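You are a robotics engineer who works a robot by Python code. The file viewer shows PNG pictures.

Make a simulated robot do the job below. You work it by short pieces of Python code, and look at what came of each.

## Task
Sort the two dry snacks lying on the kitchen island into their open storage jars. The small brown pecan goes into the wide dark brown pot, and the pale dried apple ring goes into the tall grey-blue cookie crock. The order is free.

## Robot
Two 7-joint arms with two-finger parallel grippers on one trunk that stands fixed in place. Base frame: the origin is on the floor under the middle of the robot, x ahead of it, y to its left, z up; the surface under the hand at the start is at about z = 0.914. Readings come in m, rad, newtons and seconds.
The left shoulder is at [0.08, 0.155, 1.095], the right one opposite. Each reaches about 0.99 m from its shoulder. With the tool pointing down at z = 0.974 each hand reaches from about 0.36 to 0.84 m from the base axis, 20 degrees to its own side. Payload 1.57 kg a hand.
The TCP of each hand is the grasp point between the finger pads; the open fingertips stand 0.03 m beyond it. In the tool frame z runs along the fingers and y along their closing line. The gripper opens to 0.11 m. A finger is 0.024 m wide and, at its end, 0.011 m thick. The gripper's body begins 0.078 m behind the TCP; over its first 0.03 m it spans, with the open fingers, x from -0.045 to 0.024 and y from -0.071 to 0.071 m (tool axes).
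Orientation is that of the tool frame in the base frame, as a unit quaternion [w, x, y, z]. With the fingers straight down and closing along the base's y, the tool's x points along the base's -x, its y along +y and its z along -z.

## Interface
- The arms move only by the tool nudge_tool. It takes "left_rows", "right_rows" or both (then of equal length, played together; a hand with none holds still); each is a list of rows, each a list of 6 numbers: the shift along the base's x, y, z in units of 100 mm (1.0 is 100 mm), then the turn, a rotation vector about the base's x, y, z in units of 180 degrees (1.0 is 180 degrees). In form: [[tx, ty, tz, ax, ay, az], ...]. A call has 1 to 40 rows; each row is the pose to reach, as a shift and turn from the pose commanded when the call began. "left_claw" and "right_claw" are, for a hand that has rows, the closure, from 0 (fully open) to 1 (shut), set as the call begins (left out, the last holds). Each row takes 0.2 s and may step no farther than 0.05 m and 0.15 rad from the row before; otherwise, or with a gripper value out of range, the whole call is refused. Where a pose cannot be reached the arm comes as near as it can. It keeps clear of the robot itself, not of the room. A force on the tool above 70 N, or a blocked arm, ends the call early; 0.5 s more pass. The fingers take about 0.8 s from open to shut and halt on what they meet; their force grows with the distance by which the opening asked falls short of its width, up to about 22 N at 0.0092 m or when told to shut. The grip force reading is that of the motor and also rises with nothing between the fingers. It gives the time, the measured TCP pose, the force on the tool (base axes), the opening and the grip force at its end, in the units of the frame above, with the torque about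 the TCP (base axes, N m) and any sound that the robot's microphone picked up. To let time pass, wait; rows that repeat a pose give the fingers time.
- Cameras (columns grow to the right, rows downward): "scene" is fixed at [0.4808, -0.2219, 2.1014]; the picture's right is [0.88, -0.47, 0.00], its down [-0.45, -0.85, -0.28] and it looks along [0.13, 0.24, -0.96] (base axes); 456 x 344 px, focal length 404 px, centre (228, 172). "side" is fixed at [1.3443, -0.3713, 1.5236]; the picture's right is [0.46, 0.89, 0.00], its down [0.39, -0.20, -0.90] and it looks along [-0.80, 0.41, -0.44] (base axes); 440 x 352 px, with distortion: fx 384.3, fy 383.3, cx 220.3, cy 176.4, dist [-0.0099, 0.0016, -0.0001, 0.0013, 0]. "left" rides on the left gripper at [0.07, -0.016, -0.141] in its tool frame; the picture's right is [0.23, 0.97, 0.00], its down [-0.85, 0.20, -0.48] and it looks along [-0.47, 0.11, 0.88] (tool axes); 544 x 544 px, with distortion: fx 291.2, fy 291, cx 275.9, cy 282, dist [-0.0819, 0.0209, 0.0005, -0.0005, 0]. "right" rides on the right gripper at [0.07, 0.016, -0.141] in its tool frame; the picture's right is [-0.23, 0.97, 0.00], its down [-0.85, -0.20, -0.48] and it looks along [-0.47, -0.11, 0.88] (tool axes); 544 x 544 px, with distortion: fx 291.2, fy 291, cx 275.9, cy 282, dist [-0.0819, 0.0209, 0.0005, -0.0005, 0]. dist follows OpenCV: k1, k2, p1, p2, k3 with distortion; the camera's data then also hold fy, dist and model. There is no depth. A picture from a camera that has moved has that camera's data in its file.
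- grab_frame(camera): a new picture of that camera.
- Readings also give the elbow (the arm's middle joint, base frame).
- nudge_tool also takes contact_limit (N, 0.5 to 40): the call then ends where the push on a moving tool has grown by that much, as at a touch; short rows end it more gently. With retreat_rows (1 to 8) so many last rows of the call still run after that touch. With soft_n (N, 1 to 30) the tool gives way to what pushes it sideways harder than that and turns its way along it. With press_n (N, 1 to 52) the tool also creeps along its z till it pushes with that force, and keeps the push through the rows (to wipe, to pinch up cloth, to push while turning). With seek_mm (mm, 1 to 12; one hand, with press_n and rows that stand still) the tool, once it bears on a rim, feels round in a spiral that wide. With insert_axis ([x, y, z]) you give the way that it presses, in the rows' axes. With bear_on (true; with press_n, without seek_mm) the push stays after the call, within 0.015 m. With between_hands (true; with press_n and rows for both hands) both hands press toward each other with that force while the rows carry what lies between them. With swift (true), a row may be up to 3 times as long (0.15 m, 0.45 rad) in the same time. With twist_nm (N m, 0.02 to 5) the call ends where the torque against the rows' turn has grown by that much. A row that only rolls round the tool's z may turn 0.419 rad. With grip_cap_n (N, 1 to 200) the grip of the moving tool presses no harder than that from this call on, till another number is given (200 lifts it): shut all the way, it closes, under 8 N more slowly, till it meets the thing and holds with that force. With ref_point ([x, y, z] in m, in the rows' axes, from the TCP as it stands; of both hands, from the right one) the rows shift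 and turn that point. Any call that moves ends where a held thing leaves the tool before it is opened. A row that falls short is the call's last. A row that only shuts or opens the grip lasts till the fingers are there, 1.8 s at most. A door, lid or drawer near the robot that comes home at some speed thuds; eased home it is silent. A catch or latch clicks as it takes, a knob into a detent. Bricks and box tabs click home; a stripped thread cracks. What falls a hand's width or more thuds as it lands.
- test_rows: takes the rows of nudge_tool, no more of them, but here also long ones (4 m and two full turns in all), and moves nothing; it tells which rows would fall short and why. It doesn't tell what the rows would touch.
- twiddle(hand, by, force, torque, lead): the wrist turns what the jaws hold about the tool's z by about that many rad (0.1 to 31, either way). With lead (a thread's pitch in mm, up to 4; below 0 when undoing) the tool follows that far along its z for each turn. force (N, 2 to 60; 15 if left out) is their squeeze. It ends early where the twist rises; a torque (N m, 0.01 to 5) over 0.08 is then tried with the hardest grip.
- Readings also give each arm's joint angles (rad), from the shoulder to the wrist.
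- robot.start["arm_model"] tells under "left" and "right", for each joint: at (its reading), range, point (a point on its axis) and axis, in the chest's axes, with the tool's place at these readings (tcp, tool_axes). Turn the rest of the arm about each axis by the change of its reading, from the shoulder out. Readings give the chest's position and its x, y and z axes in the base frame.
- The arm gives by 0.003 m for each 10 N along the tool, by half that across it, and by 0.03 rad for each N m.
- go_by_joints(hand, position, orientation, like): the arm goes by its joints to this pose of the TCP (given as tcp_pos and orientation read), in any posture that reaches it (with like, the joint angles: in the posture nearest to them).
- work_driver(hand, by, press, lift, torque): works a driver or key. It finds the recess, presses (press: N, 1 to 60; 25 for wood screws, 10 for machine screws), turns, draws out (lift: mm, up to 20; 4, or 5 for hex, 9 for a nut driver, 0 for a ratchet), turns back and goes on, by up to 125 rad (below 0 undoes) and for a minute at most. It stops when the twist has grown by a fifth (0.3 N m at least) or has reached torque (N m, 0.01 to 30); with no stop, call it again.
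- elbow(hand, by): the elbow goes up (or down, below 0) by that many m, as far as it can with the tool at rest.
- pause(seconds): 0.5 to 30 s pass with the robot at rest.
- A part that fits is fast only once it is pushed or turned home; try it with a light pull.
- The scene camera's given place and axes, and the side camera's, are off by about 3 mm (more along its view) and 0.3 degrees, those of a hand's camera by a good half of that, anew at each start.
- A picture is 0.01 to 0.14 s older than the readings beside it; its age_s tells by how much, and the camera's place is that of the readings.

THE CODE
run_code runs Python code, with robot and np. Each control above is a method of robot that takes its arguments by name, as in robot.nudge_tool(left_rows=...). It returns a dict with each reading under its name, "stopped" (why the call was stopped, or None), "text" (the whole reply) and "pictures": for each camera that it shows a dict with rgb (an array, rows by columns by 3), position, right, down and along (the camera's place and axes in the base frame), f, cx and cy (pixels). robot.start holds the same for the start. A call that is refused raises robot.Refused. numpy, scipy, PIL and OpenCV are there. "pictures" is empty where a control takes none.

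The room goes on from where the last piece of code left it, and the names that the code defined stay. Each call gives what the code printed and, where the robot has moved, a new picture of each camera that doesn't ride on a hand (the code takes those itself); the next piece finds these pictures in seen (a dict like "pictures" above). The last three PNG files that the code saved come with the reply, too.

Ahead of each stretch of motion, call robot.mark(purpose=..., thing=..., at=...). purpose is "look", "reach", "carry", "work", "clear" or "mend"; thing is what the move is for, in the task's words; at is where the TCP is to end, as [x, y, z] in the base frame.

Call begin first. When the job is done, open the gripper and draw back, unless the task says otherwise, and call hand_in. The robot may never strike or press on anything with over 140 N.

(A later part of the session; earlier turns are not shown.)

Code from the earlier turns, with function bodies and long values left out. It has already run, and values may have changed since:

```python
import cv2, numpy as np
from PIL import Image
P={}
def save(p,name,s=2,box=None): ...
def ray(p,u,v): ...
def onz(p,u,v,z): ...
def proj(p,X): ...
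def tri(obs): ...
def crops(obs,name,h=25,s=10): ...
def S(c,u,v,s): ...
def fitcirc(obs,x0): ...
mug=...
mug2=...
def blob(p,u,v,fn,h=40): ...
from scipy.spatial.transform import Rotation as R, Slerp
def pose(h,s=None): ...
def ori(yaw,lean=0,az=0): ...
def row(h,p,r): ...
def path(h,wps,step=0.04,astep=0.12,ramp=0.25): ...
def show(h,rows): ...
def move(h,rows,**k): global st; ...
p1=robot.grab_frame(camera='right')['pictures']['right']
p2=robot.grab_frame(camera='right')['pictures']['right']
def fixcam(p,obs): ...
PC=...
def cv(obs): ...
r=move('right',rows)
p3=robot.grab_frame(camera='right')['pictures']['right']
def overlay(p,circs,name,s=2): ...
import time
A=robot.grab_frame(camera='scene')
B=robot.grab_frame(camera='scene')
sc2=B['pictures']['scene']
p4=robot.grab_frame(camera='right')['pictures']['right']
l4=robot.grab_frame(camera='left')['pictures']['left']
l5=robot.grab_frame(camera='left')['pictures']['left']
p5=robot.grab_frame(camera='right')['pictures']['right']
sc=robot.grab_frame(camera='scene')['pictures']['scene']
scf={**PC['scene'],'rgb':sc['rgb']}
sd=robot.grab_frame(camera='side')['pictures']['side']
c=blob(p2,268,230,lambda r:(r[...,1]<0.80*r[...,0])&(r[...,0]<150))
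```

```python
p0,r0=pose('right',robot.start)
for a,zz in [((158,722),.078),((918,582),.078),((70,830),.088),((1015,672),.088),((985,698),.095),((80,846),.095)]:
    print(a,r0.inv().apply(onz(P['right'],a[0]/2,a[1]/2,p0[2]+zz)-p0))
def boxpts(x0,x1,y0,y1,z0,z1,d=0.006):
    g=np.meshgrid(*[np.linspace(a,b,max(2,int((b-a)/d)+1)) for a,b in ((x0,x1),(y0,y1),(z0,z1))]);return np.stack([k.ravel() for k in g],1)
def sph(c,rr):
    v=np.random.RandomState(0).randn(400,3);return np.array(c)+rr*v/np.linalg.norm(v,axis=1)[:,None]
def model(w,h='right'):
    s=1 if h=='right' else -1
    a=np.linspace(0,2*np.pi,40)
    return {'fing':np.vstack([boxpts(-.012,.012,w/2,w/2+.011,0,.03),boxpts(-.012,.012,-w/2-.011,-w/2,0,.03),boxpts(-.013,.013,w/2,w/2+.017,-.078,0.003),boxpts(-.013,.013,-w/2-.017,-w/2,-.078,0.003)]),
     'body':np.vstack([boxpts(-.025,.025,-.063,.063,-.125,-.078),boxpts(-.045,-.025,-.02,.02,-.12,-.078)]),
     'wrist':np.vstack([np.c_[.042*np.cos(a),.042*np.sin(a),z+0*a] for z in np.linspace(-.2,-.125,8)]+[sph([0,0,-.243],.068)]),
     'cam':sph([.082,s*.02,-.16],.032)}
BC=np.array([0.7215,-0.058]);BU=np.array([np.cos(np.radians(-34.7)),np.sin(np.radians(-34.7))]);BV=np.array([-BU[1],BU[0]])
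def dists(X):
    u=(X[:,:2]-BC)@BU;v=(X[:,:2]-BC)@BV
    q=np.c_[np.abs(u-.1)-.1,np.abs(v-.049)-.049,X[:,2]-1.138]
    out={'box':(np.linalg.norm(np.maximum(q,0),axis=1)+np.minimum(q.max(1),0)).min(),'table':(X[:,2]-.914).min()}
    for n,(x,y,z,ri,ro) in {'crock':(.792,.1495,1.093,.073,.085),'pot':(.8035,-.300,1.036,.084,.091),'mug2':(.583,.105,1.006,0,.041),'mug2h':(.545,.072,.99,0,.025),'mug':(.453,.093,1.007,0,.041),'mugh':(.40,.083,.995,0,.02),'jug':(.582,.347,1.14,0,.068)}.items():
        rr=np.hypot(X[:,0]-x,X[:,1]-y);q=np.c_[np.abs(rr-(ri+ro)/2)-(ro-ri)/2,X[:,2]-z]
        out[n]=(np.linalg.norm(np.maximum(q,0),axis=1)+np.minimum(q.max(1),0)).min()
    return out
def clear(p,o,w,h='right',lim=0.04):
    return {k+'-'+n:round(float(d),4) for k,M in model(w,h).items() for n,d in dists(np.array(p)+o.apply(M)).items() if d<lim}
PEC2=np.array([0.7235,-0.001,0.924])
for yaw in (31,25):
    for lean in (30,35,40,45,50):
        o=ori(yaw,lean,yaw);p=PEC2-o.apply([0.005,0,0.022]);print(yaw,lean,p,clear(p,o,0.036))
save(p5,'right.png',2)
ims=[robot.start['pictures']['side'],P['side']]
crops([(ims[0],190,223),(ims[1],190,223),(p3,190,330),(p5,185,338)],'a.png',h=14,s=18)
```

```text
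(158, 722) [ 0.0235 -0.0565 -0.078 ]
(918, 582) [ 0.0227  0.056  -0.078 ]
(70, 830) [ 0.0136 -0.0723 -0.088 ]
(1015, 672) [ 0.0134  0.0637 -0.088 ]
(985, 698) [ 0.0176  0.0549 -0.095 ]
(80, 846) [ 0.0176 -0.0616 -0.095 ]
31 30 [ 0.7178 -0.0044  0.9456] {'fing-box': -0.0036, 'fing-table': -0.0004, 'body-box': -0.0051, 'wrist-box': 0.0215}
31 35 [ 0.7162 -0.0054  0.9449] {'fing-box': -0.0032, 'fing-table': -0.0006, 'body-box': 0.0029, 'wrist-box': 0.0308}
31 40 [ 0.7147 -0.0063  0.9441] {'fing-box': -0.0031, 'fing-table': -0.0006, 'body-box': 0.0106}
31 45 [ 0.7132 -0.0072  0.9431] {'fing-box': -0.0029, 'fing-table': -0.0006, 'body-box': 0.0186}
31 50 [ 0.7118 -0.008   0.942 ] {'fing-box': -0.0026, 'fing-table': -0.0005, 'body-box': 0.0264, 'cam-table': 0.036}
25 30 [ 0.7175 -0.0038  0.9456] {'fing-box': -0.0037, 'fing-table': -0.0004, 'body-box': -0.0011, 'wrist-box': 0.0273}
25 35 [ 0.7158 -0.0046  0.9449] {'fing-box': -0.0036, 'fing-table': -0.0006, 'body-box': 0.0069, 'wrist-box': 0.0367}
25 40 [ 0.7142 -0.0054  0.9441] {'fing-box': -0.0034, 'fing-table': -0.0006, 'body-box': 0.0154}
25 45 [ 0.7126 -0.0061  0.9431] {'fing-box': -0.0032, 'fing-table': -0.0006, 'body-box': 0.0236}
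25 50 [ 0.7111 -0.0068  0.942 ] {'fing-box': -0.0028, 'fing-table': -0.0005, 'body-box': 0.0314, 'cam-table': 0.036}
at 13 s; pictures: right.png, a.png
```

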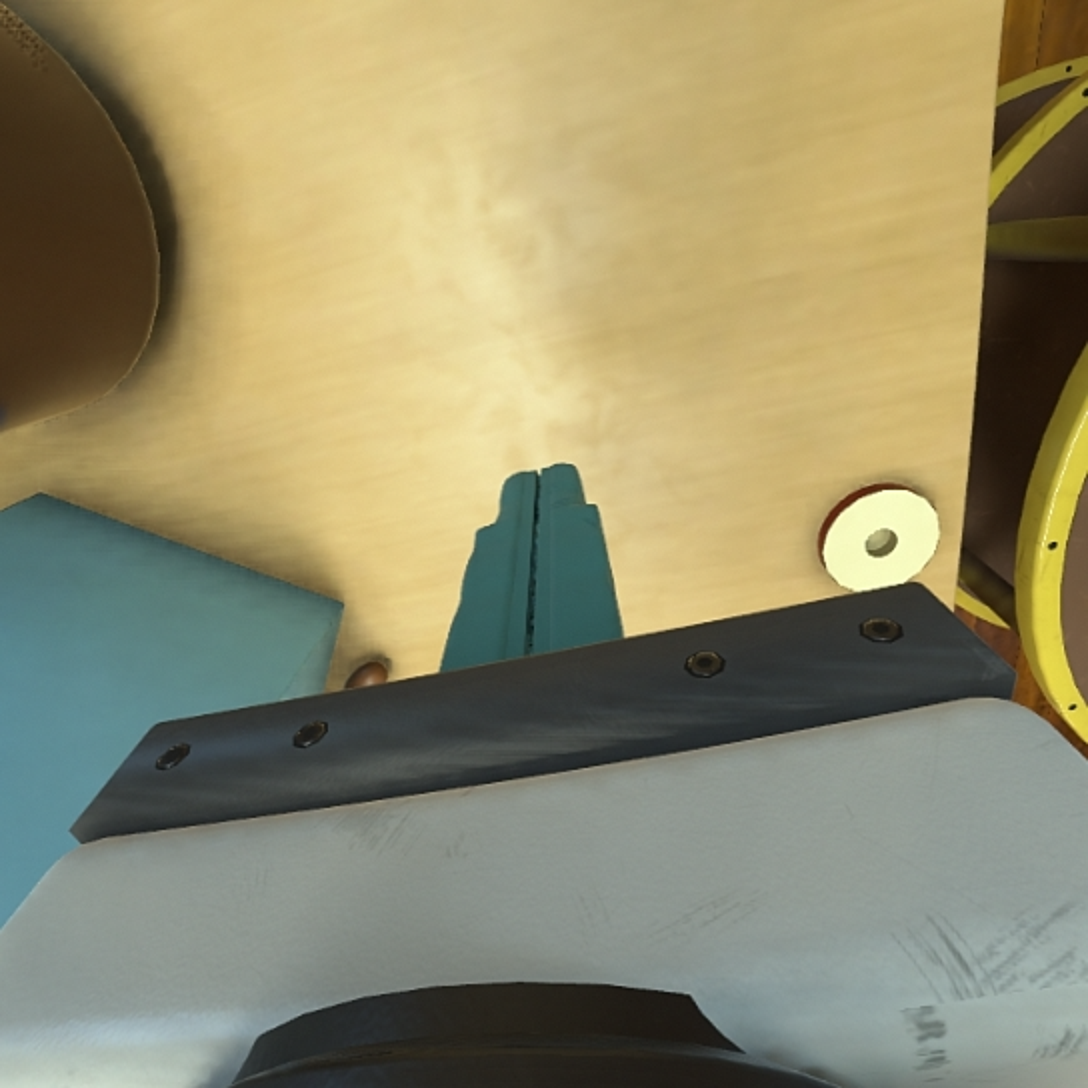

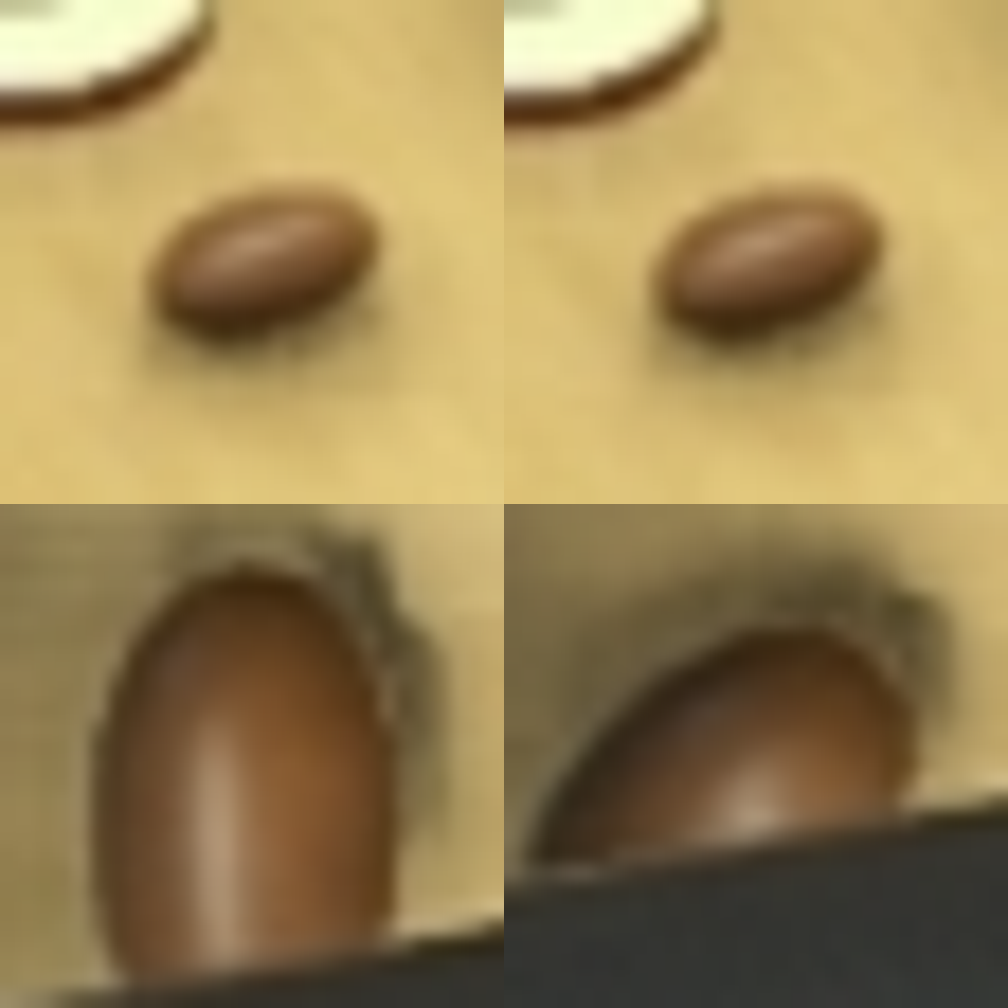

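```python
def chk(h,rows,w,lim=0.03):
    p0,r0=pose(h);best={}
    for i,rw in enumerate(rows):
        for k,d in clear(p0+np.array(rw[:3])/10,R.from_rotvec(np.array(rw[3:])*np.pi)*r0,w,h,lim).items():
            if k not in best or d<best[k][0]: best[k]=(d,i)
    print(len(rows),best)
w=0.040
for yaw in (31,35,39):
    for lean in (40,45,50):
        o=ori(yaw,lean,yaw);p=PEC2-o.apply([0.006,-(w/2-0.0115),0.022]);print(yaw,lean,p,clear(p,o,w))
o=ori(34,45,34);G=PEC2-o.apply([0.006,-(w/2-0.0115),0.022]);PRE=G-o.apply([0,0,0.045])
rows=path('right',[(PRE-o.apply([0,0.012,0.05]),ori(46,36,34)),(PRE,o)])
show('right',rows);chk('right',rows,w);print(robot.test_rows(right_rows=rows)['text'])
```

```text
31 40 [0.7109 0.0014 0.9447] {'fing-box': 0.0025, 'fing-table': 0.0, 'body-box': 0.0095}
31 45 [0.7094 0.0005 0.9438] {'fing-box': 0.0027, 'fing-table': 0.0001, 'body-box': 0.0177}
31 50 [ 0.708  -0.0004  0.9427] {'fing-box': 0.003, 'fing-table': 0.0003, 'body-box': 0.0256, 'cam-table': 0.0368}
35 40 [0.7108 0.0005 0.9447] {'fing-box': 0.0031, 'fing-table': 0.0, 'body-box': 0.0068}
35 45 [ 0.7094 -0.0005  0.9438] {'fing-box': 0.0033, 'fing-table': 0.0001, 'body-box': 0.0148}
35 50 [ 0.708  -0.0015  0.9427] {'fing-box': 0.0036, 'fing-table': 0.0003, 'body-box': 0.0225, 'cam-table': 0.0368}
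39 40 [ 0.7107 -0.0004  0.9447] {'fing-box': 0.0028, 'fing-table': 0.0, 'body-box': 0.0032, 'wrist-box': 0.037}
39 45 [ 0.7094 -0.0015  0.9438] {'fing-box': 0.0035, 'fing-table': 0.0001, 'body-box': 0.0114}
39 50 [ 0.7081 -0.0026  0.9427] {'fing-box': 0.0041, 'fing-table': 0.0003, 'body-box': 0.0193, 'cam-table': 0.0368}
[ 0.5594 -0.1431  1.0735] [ 1.  -1.  -1.6]
[ 0.5683 -0.1363  1.0719] [ 3.  -2.9 -4.9]
[ 0.5815 -0.1258  1.0681] [ 6.2 -5.7 -9.7]
[ 0.5942 -0.1149  1.0626] [  9.7  -8.2 -14.5]
[ 0.6067 -0.1036  1.0558] [ 13.3 -10.5 -19.3]
[ 0.6188 -0.0921  1.0477] [ 17.1 -12.5 -24.1]
[ 0.6305 -0.0803  1.0385] [ 21.1 -14.4 -28.8]
[ 0.642  -0.0683  1.0286] [ 25.2 -15.9 -33.5]
[ 0.6532 -0.056   1.0181] [ 29.5 -17.2 -38.1]
[ 0.664  -0.0436  1.007 ] [ 33.9 -18.2 -42.7]
[ 0.6738 -0.0309  0.9923] [ 38.5 -18.9 -47.1]
[ 0.68   -0.0224  0.9812] [ 41.7 -19.3 -50. ]
[ 0.683  -0.0181  0.9756] [ 43.3 -19.5 -51.4]
13 {'fing-box': (0.0147, 12)}
every row is in reach
at 13 s; pictures: scene, side
```

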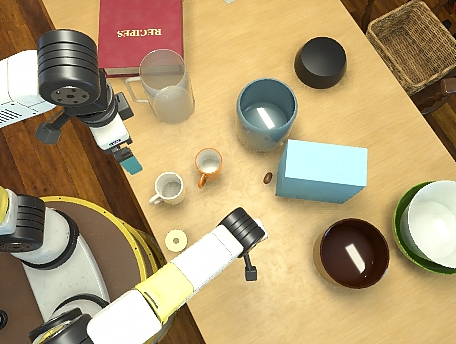

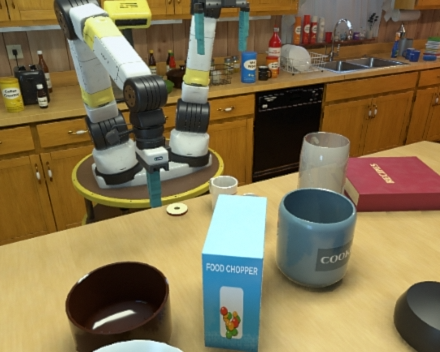

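```python
robot.mark(purpose='mend',thing='small brown pecan',at=[float(x) for x in G])
r=move('right',rows,claw=1-0.040/0.11,grip_cap_n=200)
p6=robot.grab_frame(camera='right')['pictures']['right'];save(p6,'right.png',2)
l6=robot.grab_frame(camera='left')['pictures']['left'];save(l6,'a.png',8,(150,230,270,330))
print(PRE,proj(p6,PEC2),(pose('right')[1]*o.inv()).as_rotvec())
```

```text
stopped None {'tcp_pos': [0.6856, -0.0181, 0.9747], 'orientation': [0.366, -0.269, 0.884, 0.109], 'force': [-0.7, 0.2, -0.3], 'gripper_width': 0.0401, 'grip_force': 0.0} 15.7
[ 0.683  -0.0181  0.9756] [[264.3819 225.6912]] [-0.0044 -0.001  -0.0044]
at 16 s; pictures: scene, side, right.png, a.png
```

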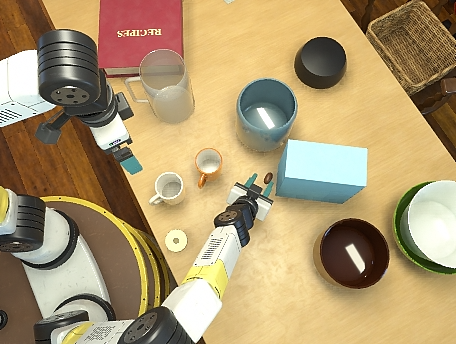

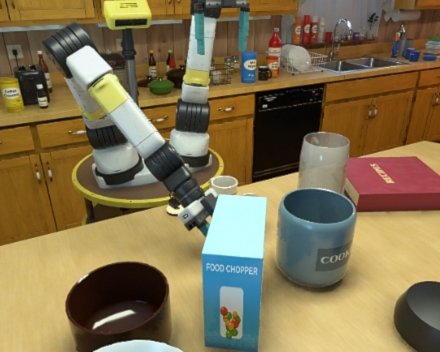

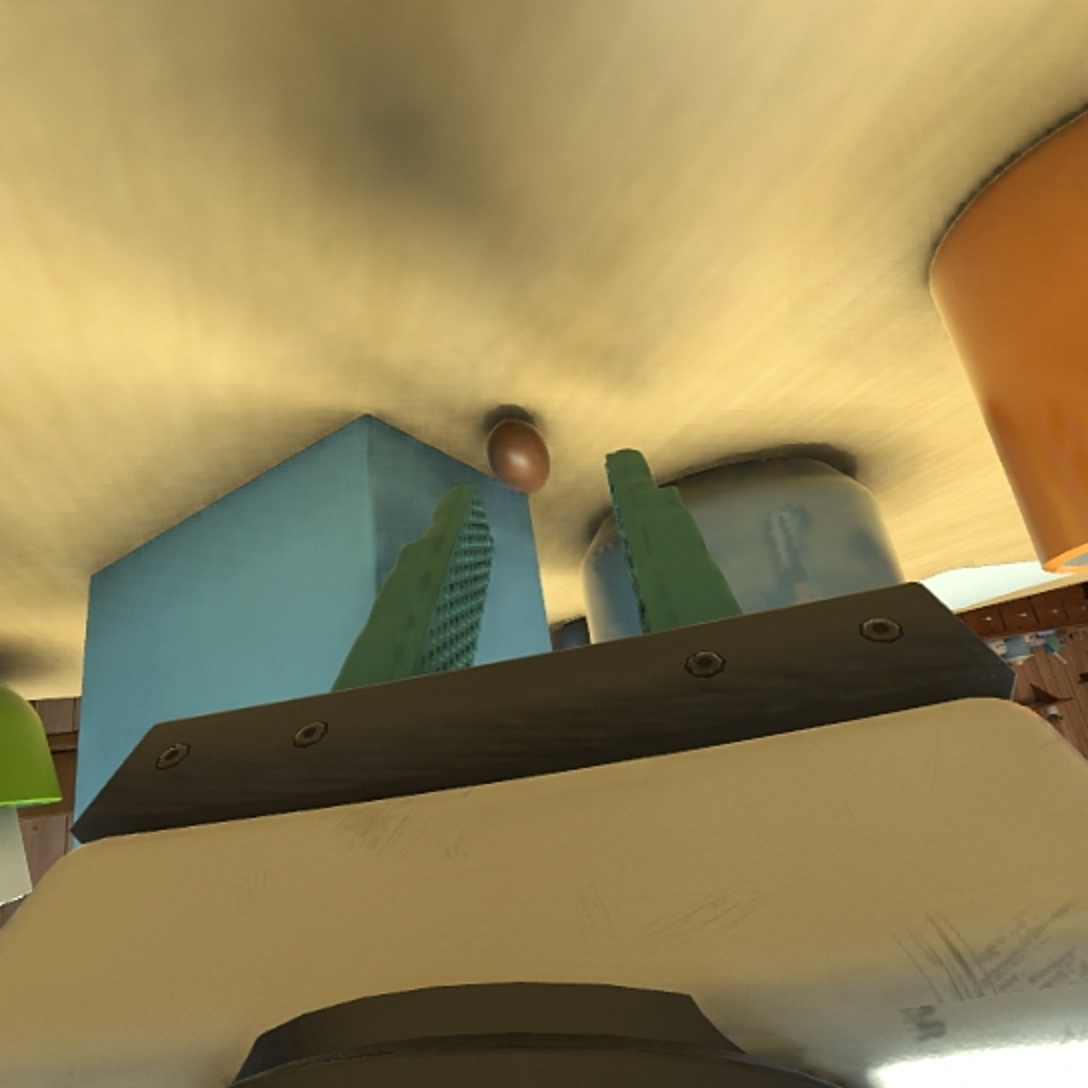

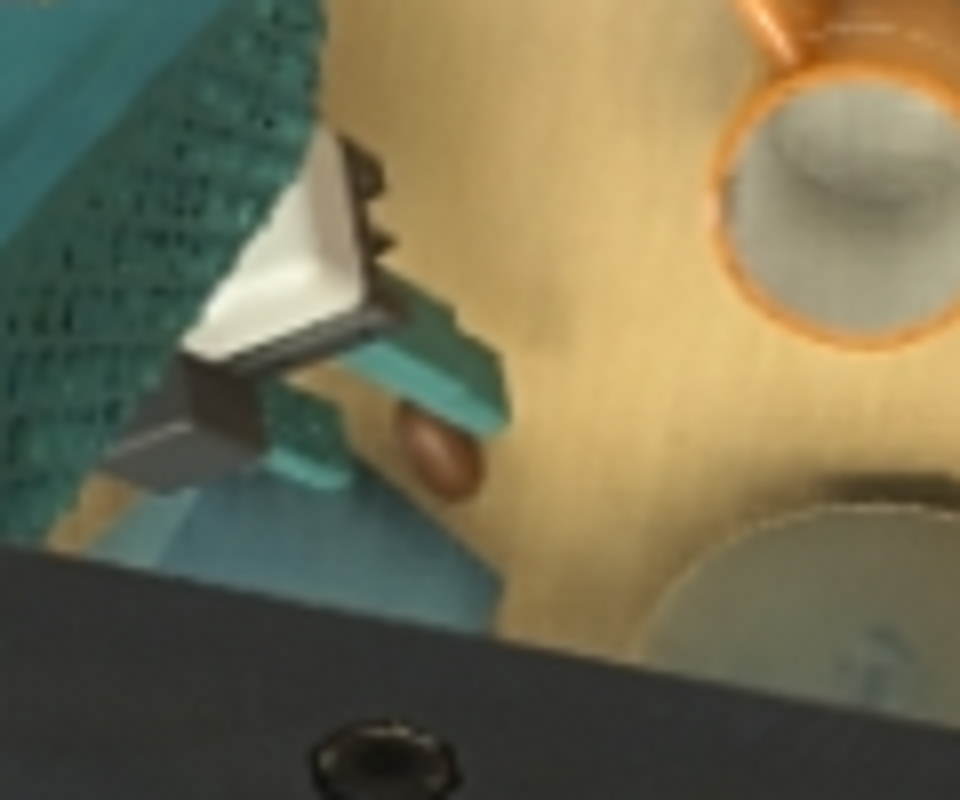

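```python
def camR(p): return R.from_matrix(np.c_[p['right'],p['down'],p['along']])
CT={}
for h in ('left','right'):
    p0,r0=pose(h,robot.start);CT[h]=(r0.inv().apply(P[h]['position']-p0),r0.inv()*camR(P[h]))
print(CT['right'][0],CT['left'][0])
def tcp_from(p,h):
    rr=camR(p)*CT[h][1].inv();return p['position']-rr.apply(CT[h][0]),rr
p6=robot.grab_frame(camera='right')['pictures']['right']
sc=robot.grab_frame(camera='scene')['pictures']['scene'];scf={**PC['scene'],'rgb':sc['rgb']}
tp,tr=tcp_from(p6,'right');print(tp,(tr*o.inv()).as_rotvec())
print(tcp_from(p1,'right')[0],tcp_from(p2,'right')[0])
c=blob(p6,255,218,lambda r:(r[...,1]<0.76*r[...,0]));e=cv2.fitEllipse(c.astype(np.float32));print(e)
X,res=tri([(p6,*e[0]),(l5,205.17,285.06),(scf,267.36,177.46)]);print(X,res,tr.inv().apply(X-tp))
for z in (0.922,0.924,0.926): print(onz(p6,*e[0],z),tr.inv().apply(onz(p6,*e[0],z)-tp))
print('corner',tri([(l5,367/2-.25,556/2-.25),(p5,344/2-.25,603/2-.25),(p6,367/2-.25,414/2-.25)]))
print('corner2',tri([(l5,426/2-.25,605/2-.25),(p6,529/2-.25,494/2-.25)]))
print(onz(p6,367/2-.25,414/2-.25,.914),onz(p6,529/2-.25,494/2-.25,.914))
im=cv2.resize(sc['rgb'][155:215,235:295],None,fx=16,fy=16,interpolation=cv2.INTER_CUBIC)
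for sy in (-1,1):
    for yy in (.02,.031):
        u,v=proj(scf,tp+tr.apply([-.012,sy*yy,.03]))[0];cv2.circle(im,(int((u-235+.5)*16),int((v-155+.5)*16)),4,(255,0,0),-1)
Image.fromarray(im).save('a.png');save(p6,'b.png',6,(170,180,340,300))
```

```text
[ 0.0707  0.0174 -0.1426] [ 0.0716 -0.0168 -0.1386]
[ 0.6861 -0.0185  0.9769] [-0.0074 -0.0026 -0.0007]
[ 0.4955 -0.0335  1.001 ] [ 0.4974 -0.0345  0.9473]
((259.8141174316406, 227.2216033935547), (25.560855865478516, 36.039791107177734), 151.0205841064453)
[ 0.7251 -0.0019  0.923 ] [array([ 2.5, -1.7]), array([-0.2,  1.1]), array([-0. ,  0.7])] [ 0.0085 -0.0076  0.0676]
[ 0.7295 -0.002   0.922 ] [ 0.0067 -0.0102  0.0709]
[ 0.7261 -0.0036  0.924 ] [ 0.0079 -0.0096  0.0668]
[ 0.7228 -0.0052  0.926 ] [ 0.0091 -0.0091  0.0628]
corner (array([ 0.7211, -0.0591,  0.9142]), [array([-0.5,  0.6]), array([0.8, 0.4]), array([ 0.1, -1.7])])
corner2 (array([0.7724, 0.0209, 0.9161]), [array([-0.3,  0.2]), array([ 0.8, -0.7])])
[ 0.7234 -0.0589  0.914 ] [0.778  0.0228 0.914 ]
at 16 s; pictures: a.png, b.png
```

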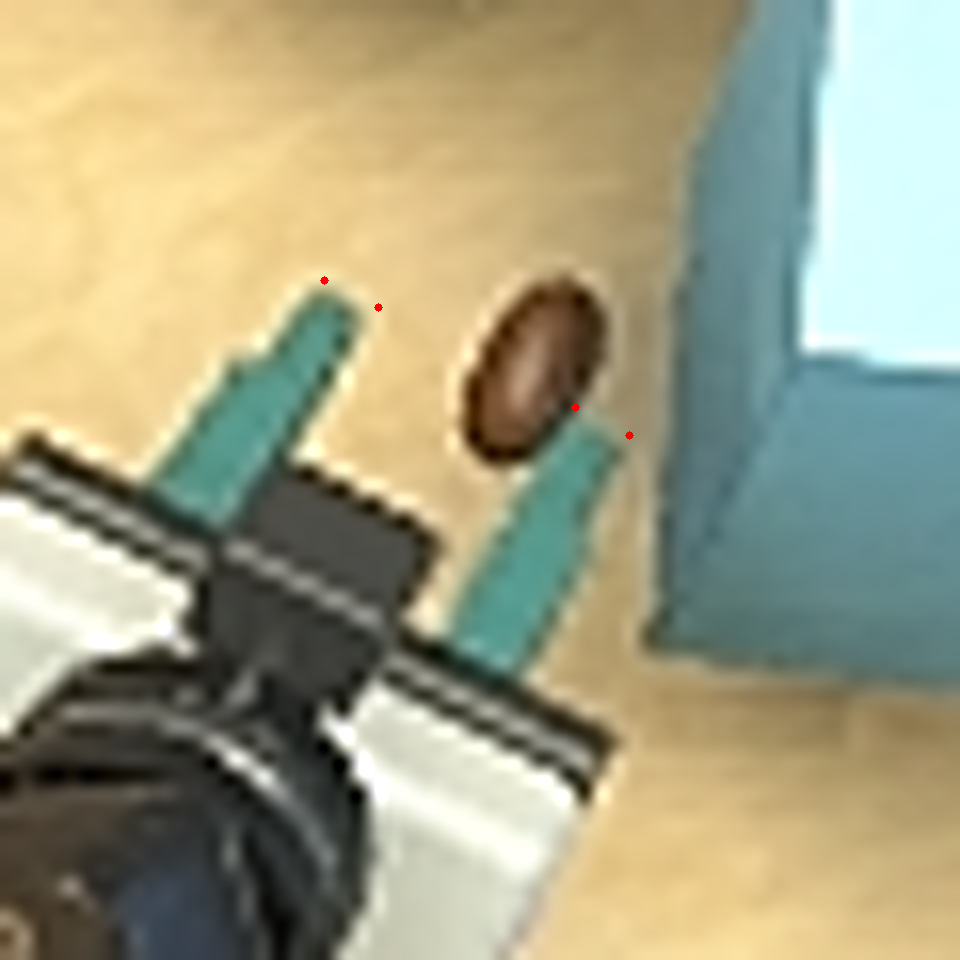

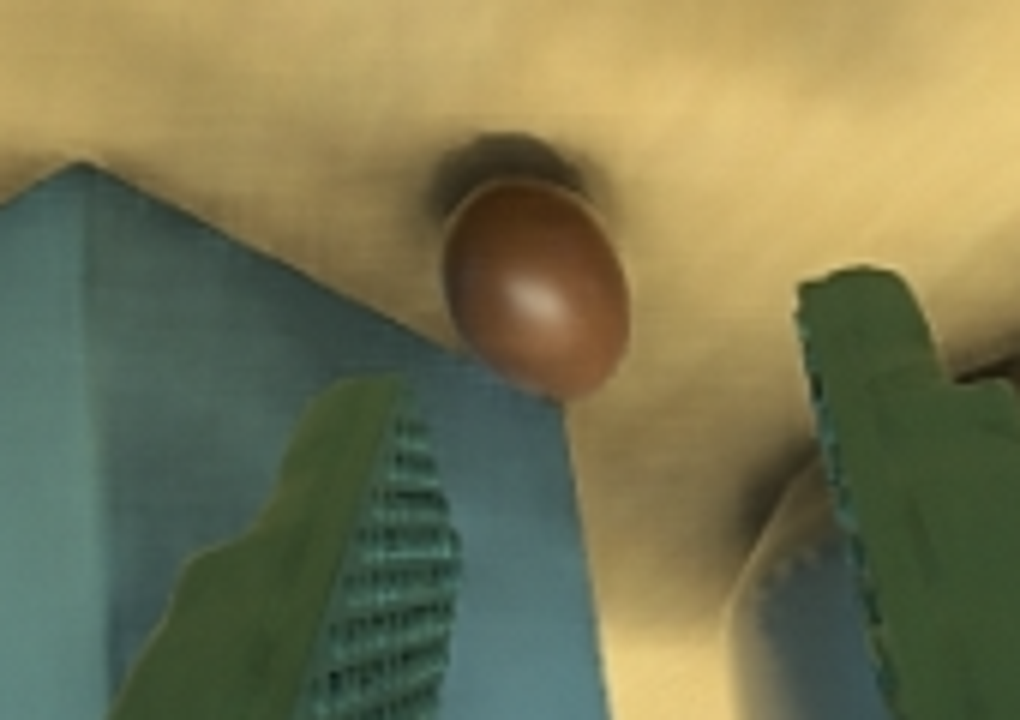

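```python
d=tr.apply([0.001,0.0,0.044])
rows=[list(d*10*f)+[0,0,0] for f in np.linspace(0,1,11)[1:]]+[list((d+[0,0,-z])*10)+[0,0,0] for z in (0.001,0.002,0.003,0.004,0.005)]
print(clear(tp+d,tr,0.04))
r=move('right',rows,contact_limit=2.5)
print(r['right_ft_torque'])
p7=robot.grab_frame(camera='right')['pictures']['right'];save(p7,'b.png',6,(170,180,340,320))
sc=robot.grab_frame(camera='scene')['pictures']['scene'];save(sc,'a.png',16,(235,155,295,215))
print(tcp_from(p7,'right')[0])
```

```text
{'fing-box': 0.0006, 'fing-table': 0.001, 'body-box': 0.0144}
stopped stopped in row 12 (right hand): the force on the tool changed by as much as was asked; the commanded pose now lies on the row's line, as far along as the tool got {'tcp_pos': [0.709, -0.002, 0.9422], 'orientation': [0.365, -0.27, 0.884, 0.109], 'force': [-0.6, 0.0, -0.3], 'gripper_width': 0.0401, 'grip_force': 0.1} 18.7
[0.0, 0.01, 0.01]
[ 0.7101 -0.0008  0.9439]
at 19 s; pictures: scene, side, b.png, a.png
```

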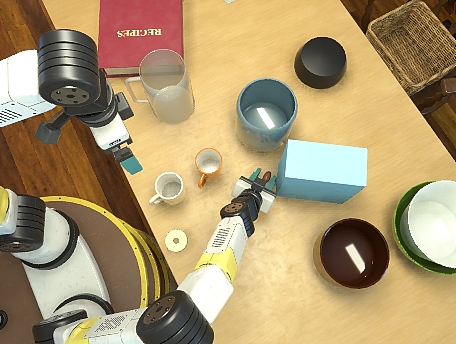

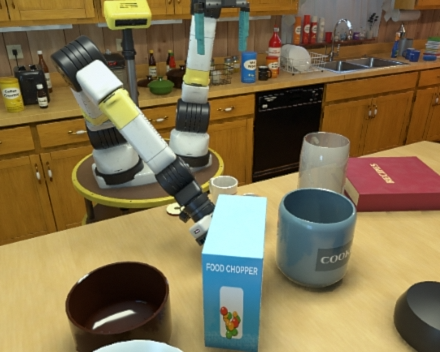

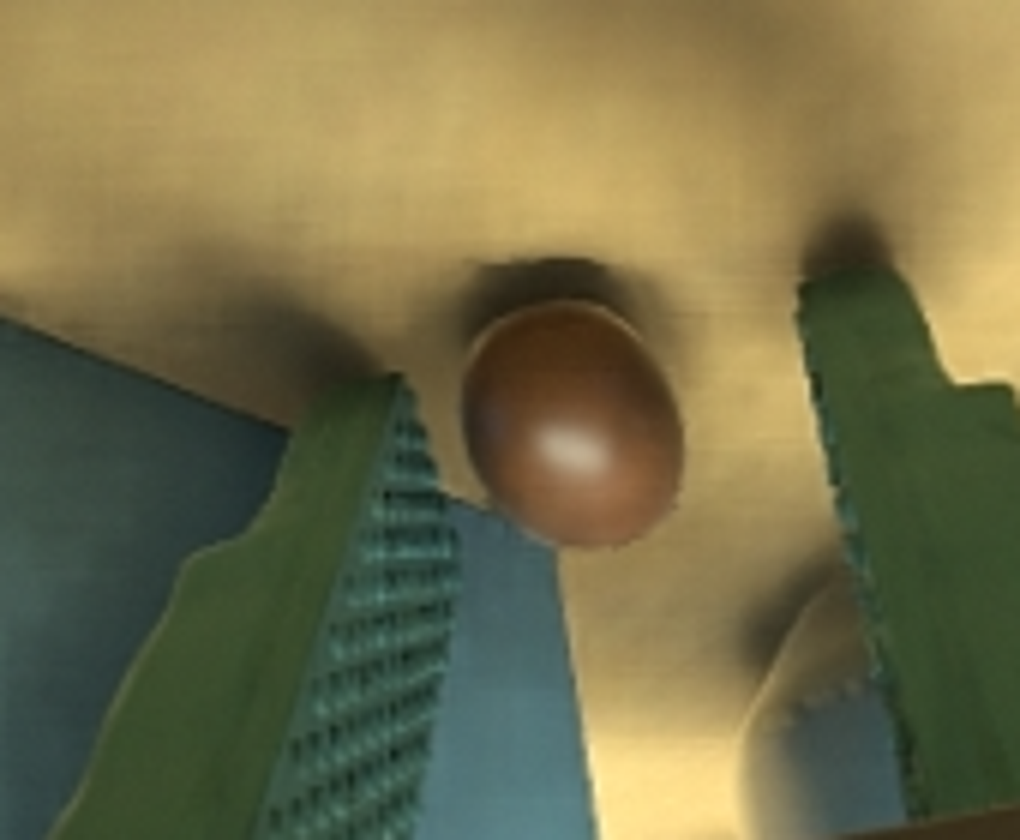

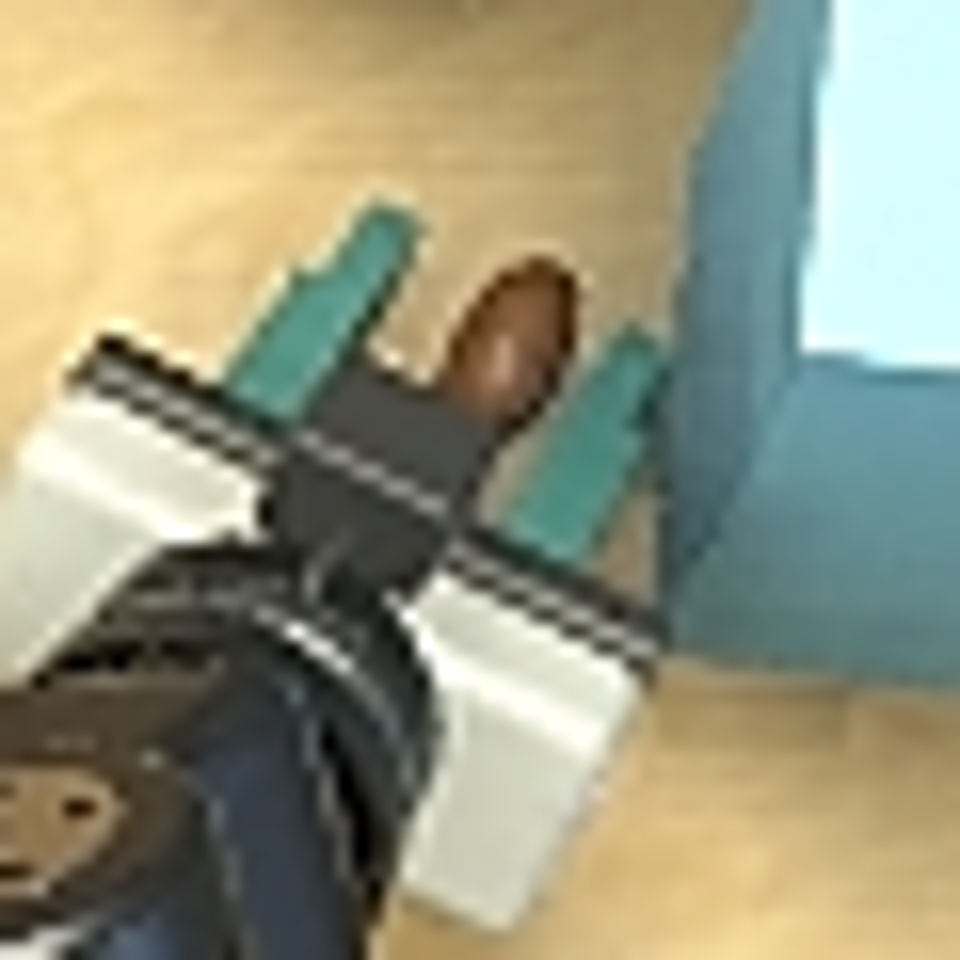

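```python
def pecfit(p,seed,thr=0.76):
    c=blob(p,*seed,lambda r:(r[...,1]<thr*r[...,0]));return cv2.fitEllipse(cv2.convexHull(c)[:,0].astype(np.float32))
time.sleep(0.3)
p7=robot.grab_frame(camera='right')['pictures']['right'];tp,tr=tcp_from(p7,'right')
e=pecfit(p7,(263,238));print(e)
for z in (0.922,0.924,0.926): print(onz(p7,*e[0],z),tr.inv().apply(onz(p7,*e[0],z)-tp))
X,res=tri([(p7,*e[0]),(scf,267.36-1.7,177.46-1.0)]);print(X,res,tr.inv().apply(X-tp))
save(p7,'b.png',6,(170,180,340,320))
```

```text
((265.3130187988281, 250.38906860351562), (32.386505126953125, 41.249786376953125), 151.39466857910156)
[0.7256 0.0035 0.922 ] [ 0.0047 -0.0049  0.0263]
[0.7215 0.0015 0.924 ] [ 0.0066 -0.0043  0.0217]
[ 0.7173 -0.0006  0.926 ] [ 0.0084 -0.0037  0.017 ]
[0.7238 0.004  0.9228] [array([ 2. , -0.1]), array([0.3, 0.2])] [ 0.0051 -0.0035  0.0249]
at 19 s; pictures: b.png
```

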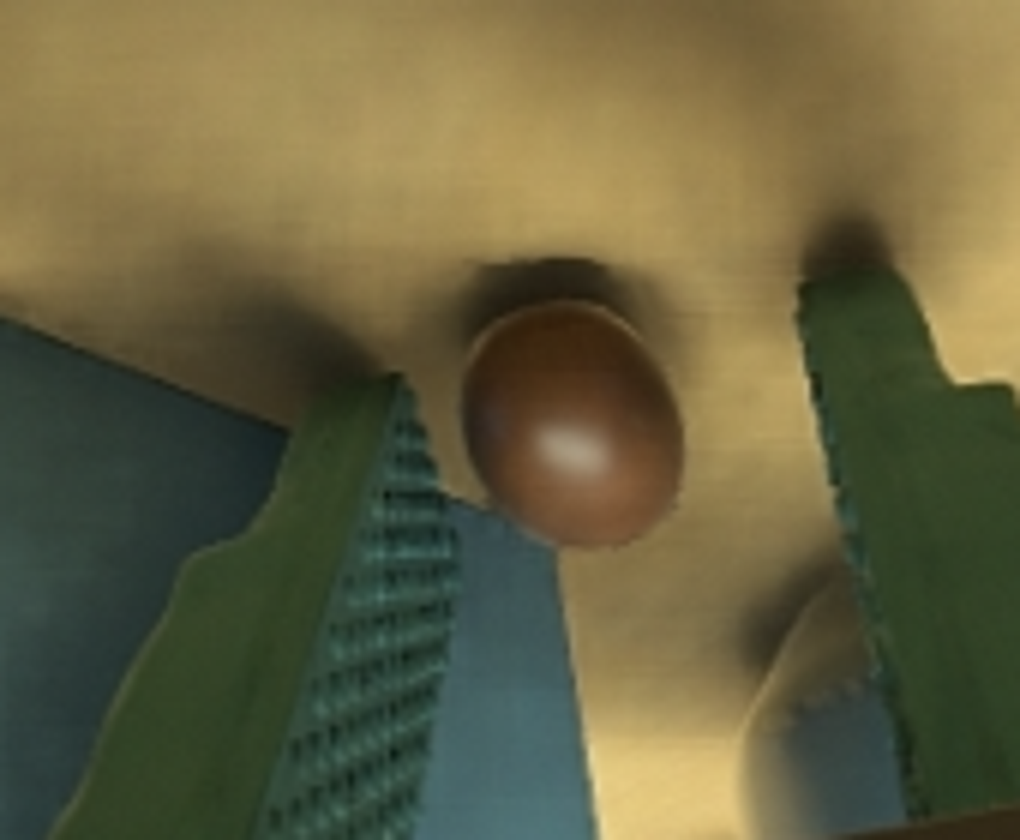

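```python
r=move('right',[[0]*6],claw=1-0.018/0.11)
p8=robot.grab_frame(camera='right')['pictures']['right'];save(p8,'b.png',6,(170,180,340,320))
sc=robot.grab_frame(camera='scene')['pictures']['scene'];save(sc,'a.png',16,(235,155,295,215))
l8=robot.grab_frame(camera='left')['pictures']['left'];save(l8,'c.png',12,(170,245,240,315))
```

```text
stopped None {'tcp_pos': [0.7087, -0.0025, 0.9423], 'orientation': [0.365, -0.27, 0.884, 0.11], 'force': [-0.6, -0.1, -0.3], 'gripper_width': 0.021, 'grip_force': 6.1} 19.4
at 19 s; pictures: scene, side, b.png, a.png, c.png
```

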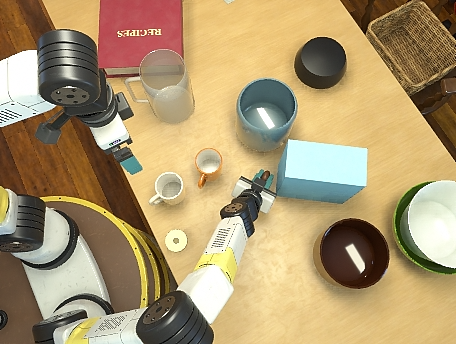

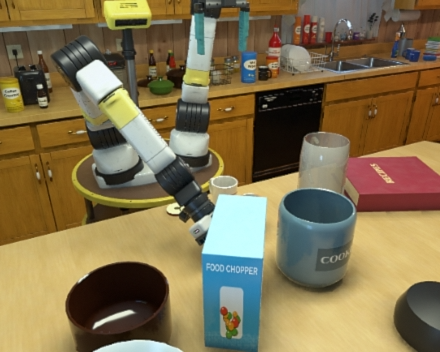

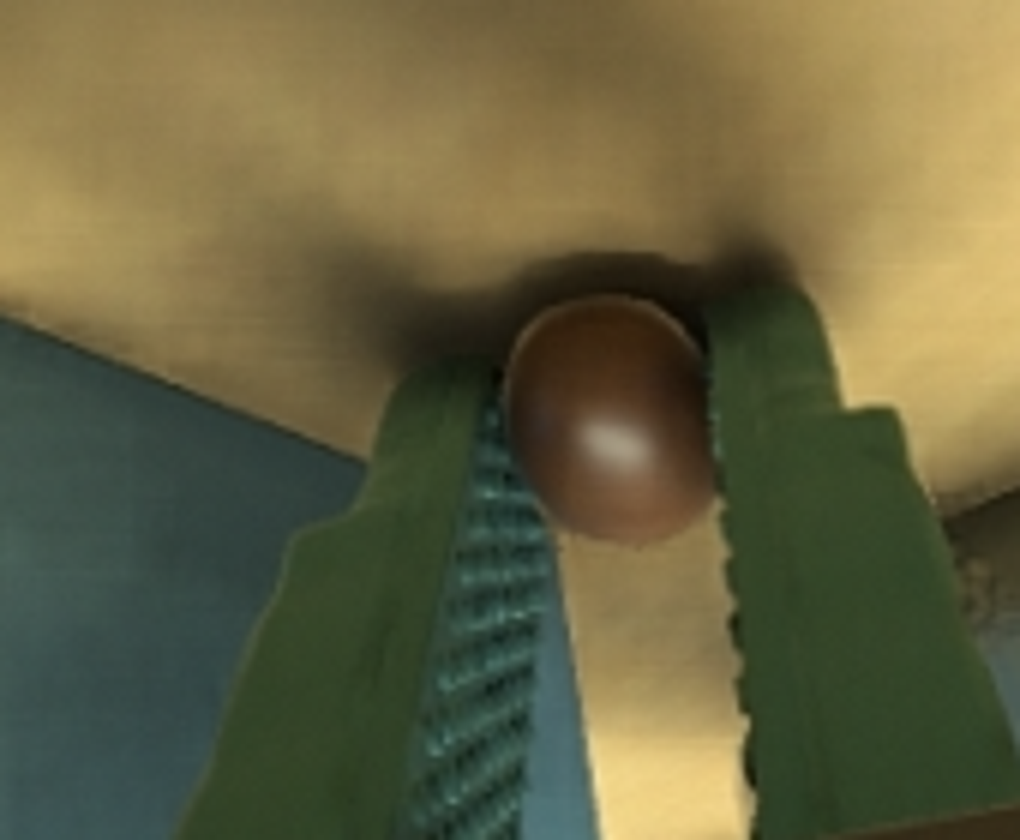

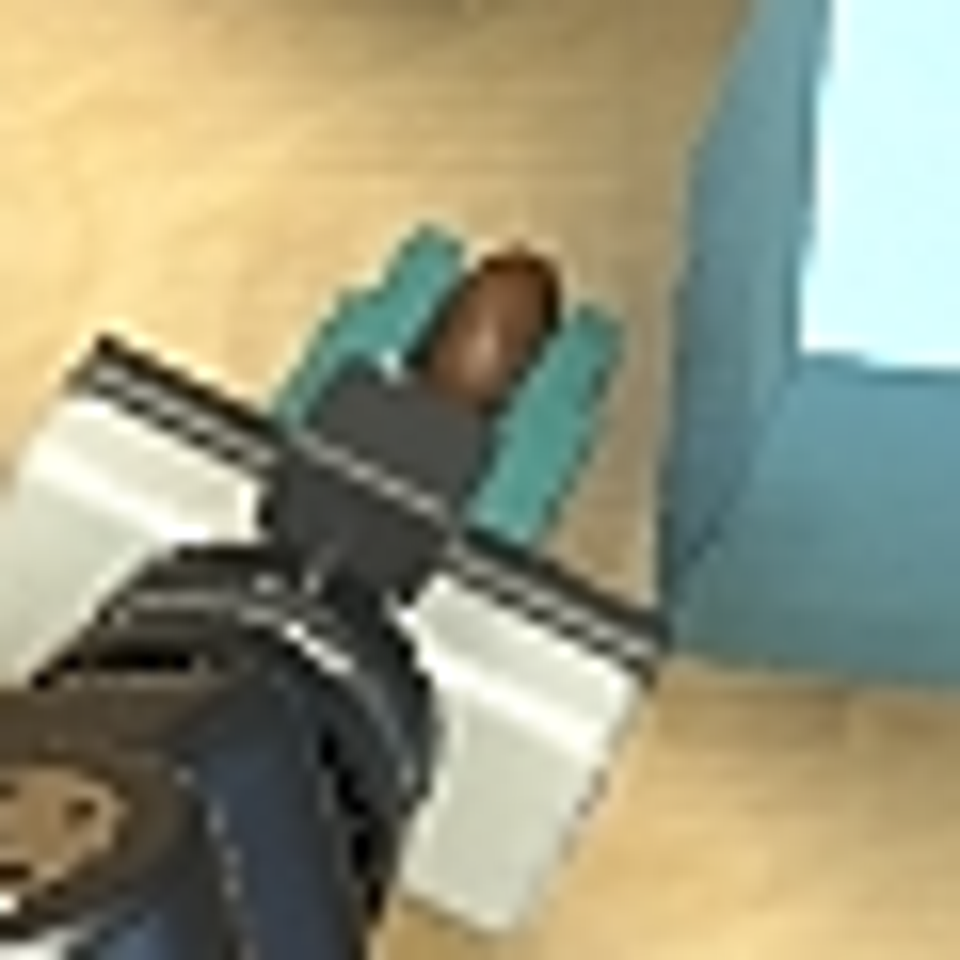

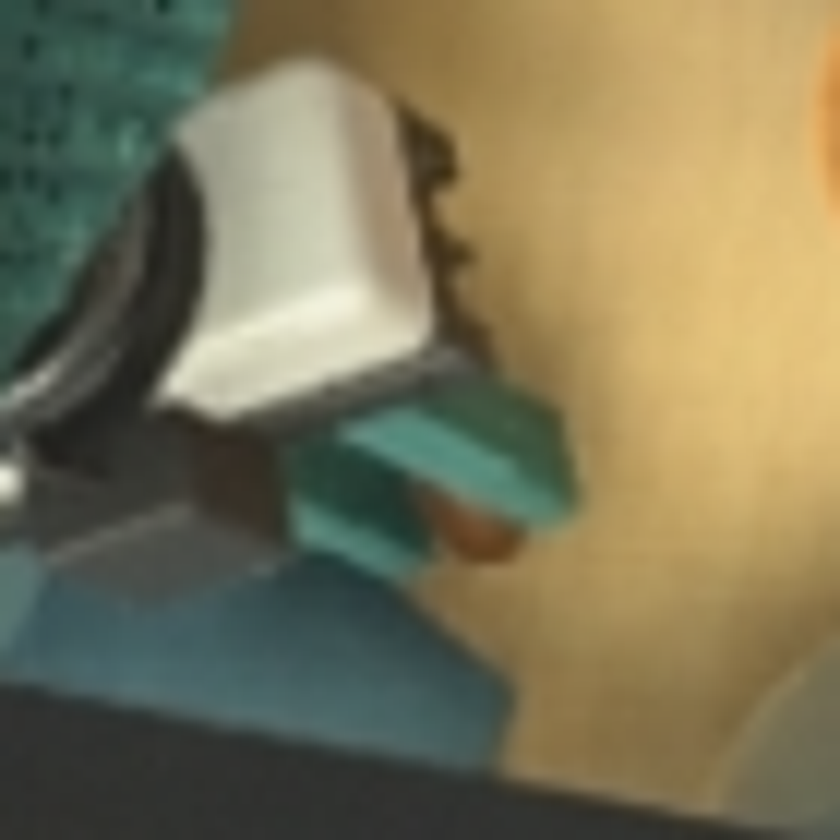

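```python
p0,r0=pose('right')
rows=path('right',[(p0+[-0.012,-0.006,0.004],r0),(p0+[-0.055,-0.035,0.007],r0),(p0+[-0.085,-0.11,0.008],r0)],step=0.018)
chk('right',rows,0.021)
robot.mark(purpose='mend',thing='small brown pecan',at=[float(x) for x in p0+[-0.085,-0.11,0.008]])
r=move('right',rows)
p9=robot.grab_frame(camera='right')['pictures']['right']
time.sleep(1.0)
p10=robot.grab_frame(camera='right')['pictures']['right']
crops([(p8,272,250),(p9,272,250),(p10,272,250)],'a.png',h=40,s=6)
```

```text
11 {'fing-box': (0.0138, 0), 'fing-table': (0.0004, 0), 'body-box': (0.0222, 0)}
stopped None {'tcp_pos': [0.623, -0.111, 0.9514], 'orientation': [0.364, -0.271, 0.884, 0.11], 'force': [0.6, 0.6, 0.1], 'gripper_width': 0.021, 'grip_force': 6.2} 22.0
at 22 s; pictures: scene, side, a.png
```

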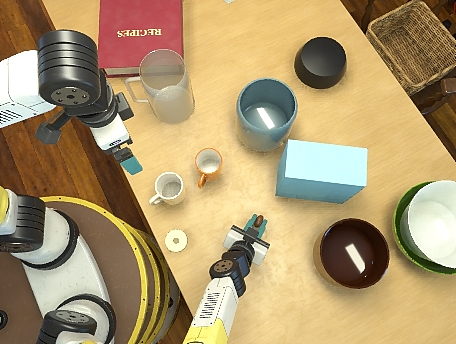

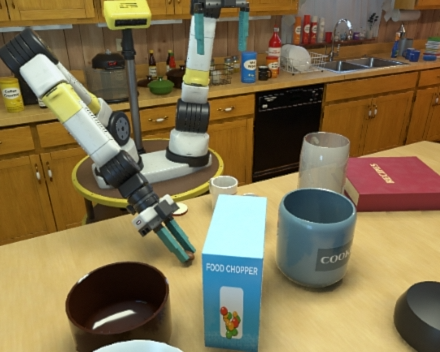

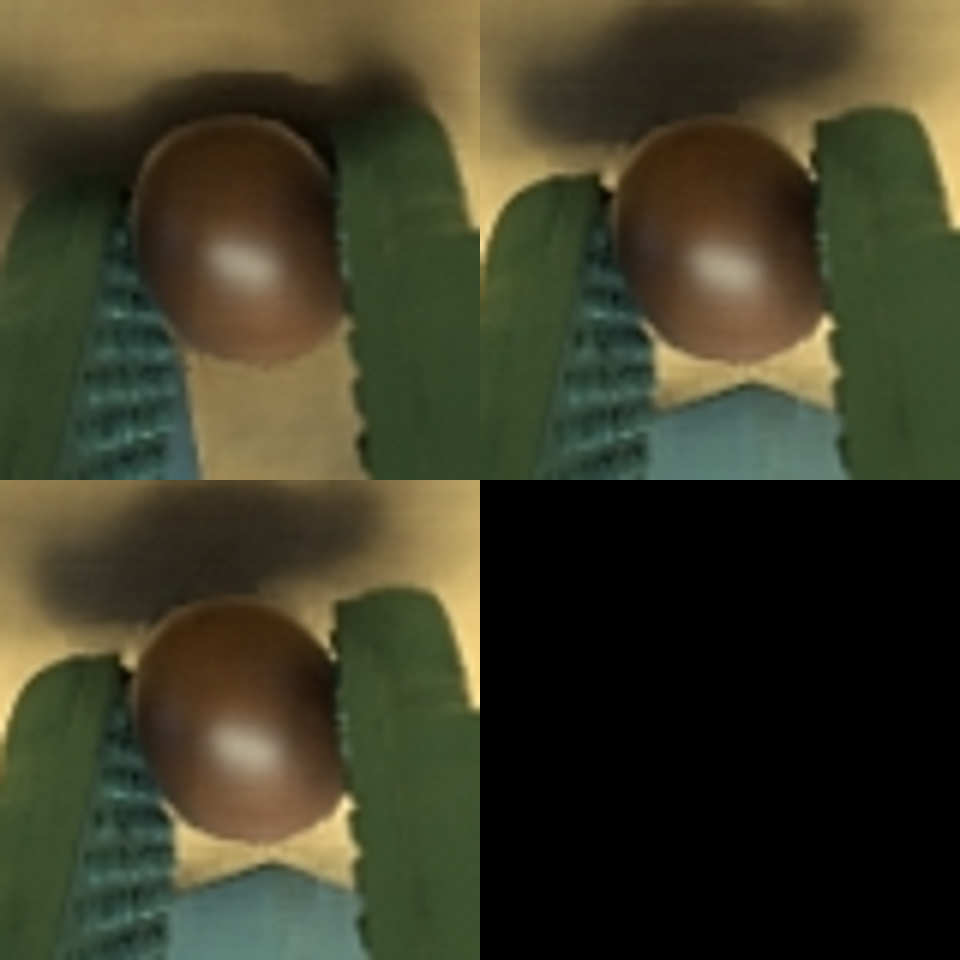

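```python
rows=path('right',[((0.628,-0.175,1.02),ori(22,33,20)),((0.675,-0.255,1.10),ori(8,21,0)),((0.735,-0.288,1.112),ori(2,17,-9)),((0.792,-0.299,1.095),ori(0,15,-11))],step=0.026,astep=0.08)
show('right',rows);chk('right',rows,0.021,0.05);print(robot.test_rows(right_rows=rows)['text'])
print(clear((0.808,-0.301,0.962),ori(0,9,-11),0.04))
print(robot.test_rows(right_rows=rows+[row('right',(0.802,-0.300,1.03),ori(0,12,-11)),row('right',(0.808,-0.301,0.962),ori(0,9,-11))])['text'])
```

```text
[ 0.623  -0.1163  0.9572] [-0.6  0.8 -1.1]
[ 0.6234 -0.127   0.9689] [-1.8  2.5 -3.2]
[ 0.6245 -0.1433  0.9866] [-3.5  5.1 -6.4]
[ 0.6261 -0.1602  1.0045] [-5.1  7.7 -9.6]
[ 0.6284 -0.1775  1.0226] [ -6.5  10.3 -12.9]
[ 0.6331 -0.1942  1.041 ] [ -7.7  12.8 -16. ]
[ 0.6406 -0.2101  1.0591] [ -8.8  15.2 -18.8]
[ 0.6504 -0.2259  1.0762] [ -9.8  17.5 -21.6]
[ 0.6628 -0.2419  1.0912] [-10.6  19.7 -24.5]
[ 0.6787 -0.2584  1.1016] [-11.1  22.1 -27.4]
[ 0.6989 -0.2722  1.1076] [-11.4  23.9 -29.9]
[ 0.7213 -0.2832  1.1113] [-11.5  25.4 -31.8]
[ 0.7453 -0.2909  1.1113] [-11.5  26.6 -33.1]
[ 0.7691 -0.2963  1.1051] [-11.5  27.6 -34. ]
[ 0.7844 -0.2985  1.0987] [-11.4  28.2 -34.3]
[ 0.792 -0.299  1.095] [-11.3  28.4 -34.4]
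16 {'fing-table': (0.0132, 0), 'fing-pot': (0.0419, 11)}
every row is in reach
{'fing-table': 0.0156, 'body-pot': 0.0122}
every row is in reach
at 22 s; pictures: scene, side
```

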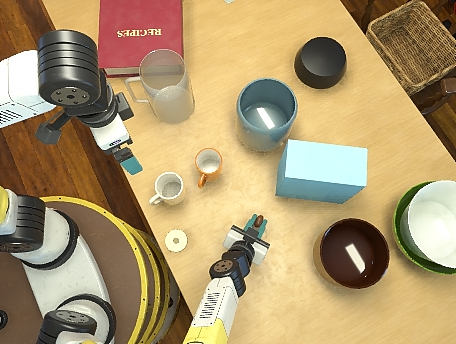

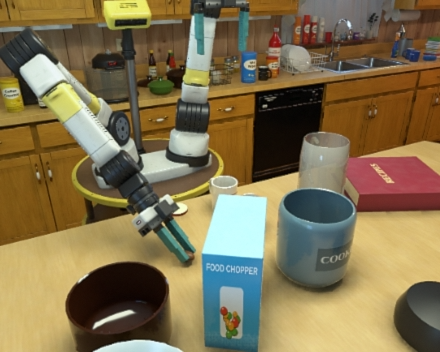

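```python
robot.mark(purpose='carry',thing='small brown pecan',at=[0.81,-0.301,0.963])
r=move('right',rows)
p11=robot.grab_frame(camera='right')['pictures']['right']
overlay(p11,[(0.8035,-0.3002,1.0336,0.0889)],'right.png')
```

```text
stopped None {'tcp_pos': [0.7932, -0.2989, 1.0962], 'orientation': [0.132, 0.001, 0.991, -0.023], 'force': [0.2, 0.3, -0.4], 'gripper_width': 0.021, 'grip_force': 6.6} 26.3
at 26 s; pictures: scene, side, right.png
```

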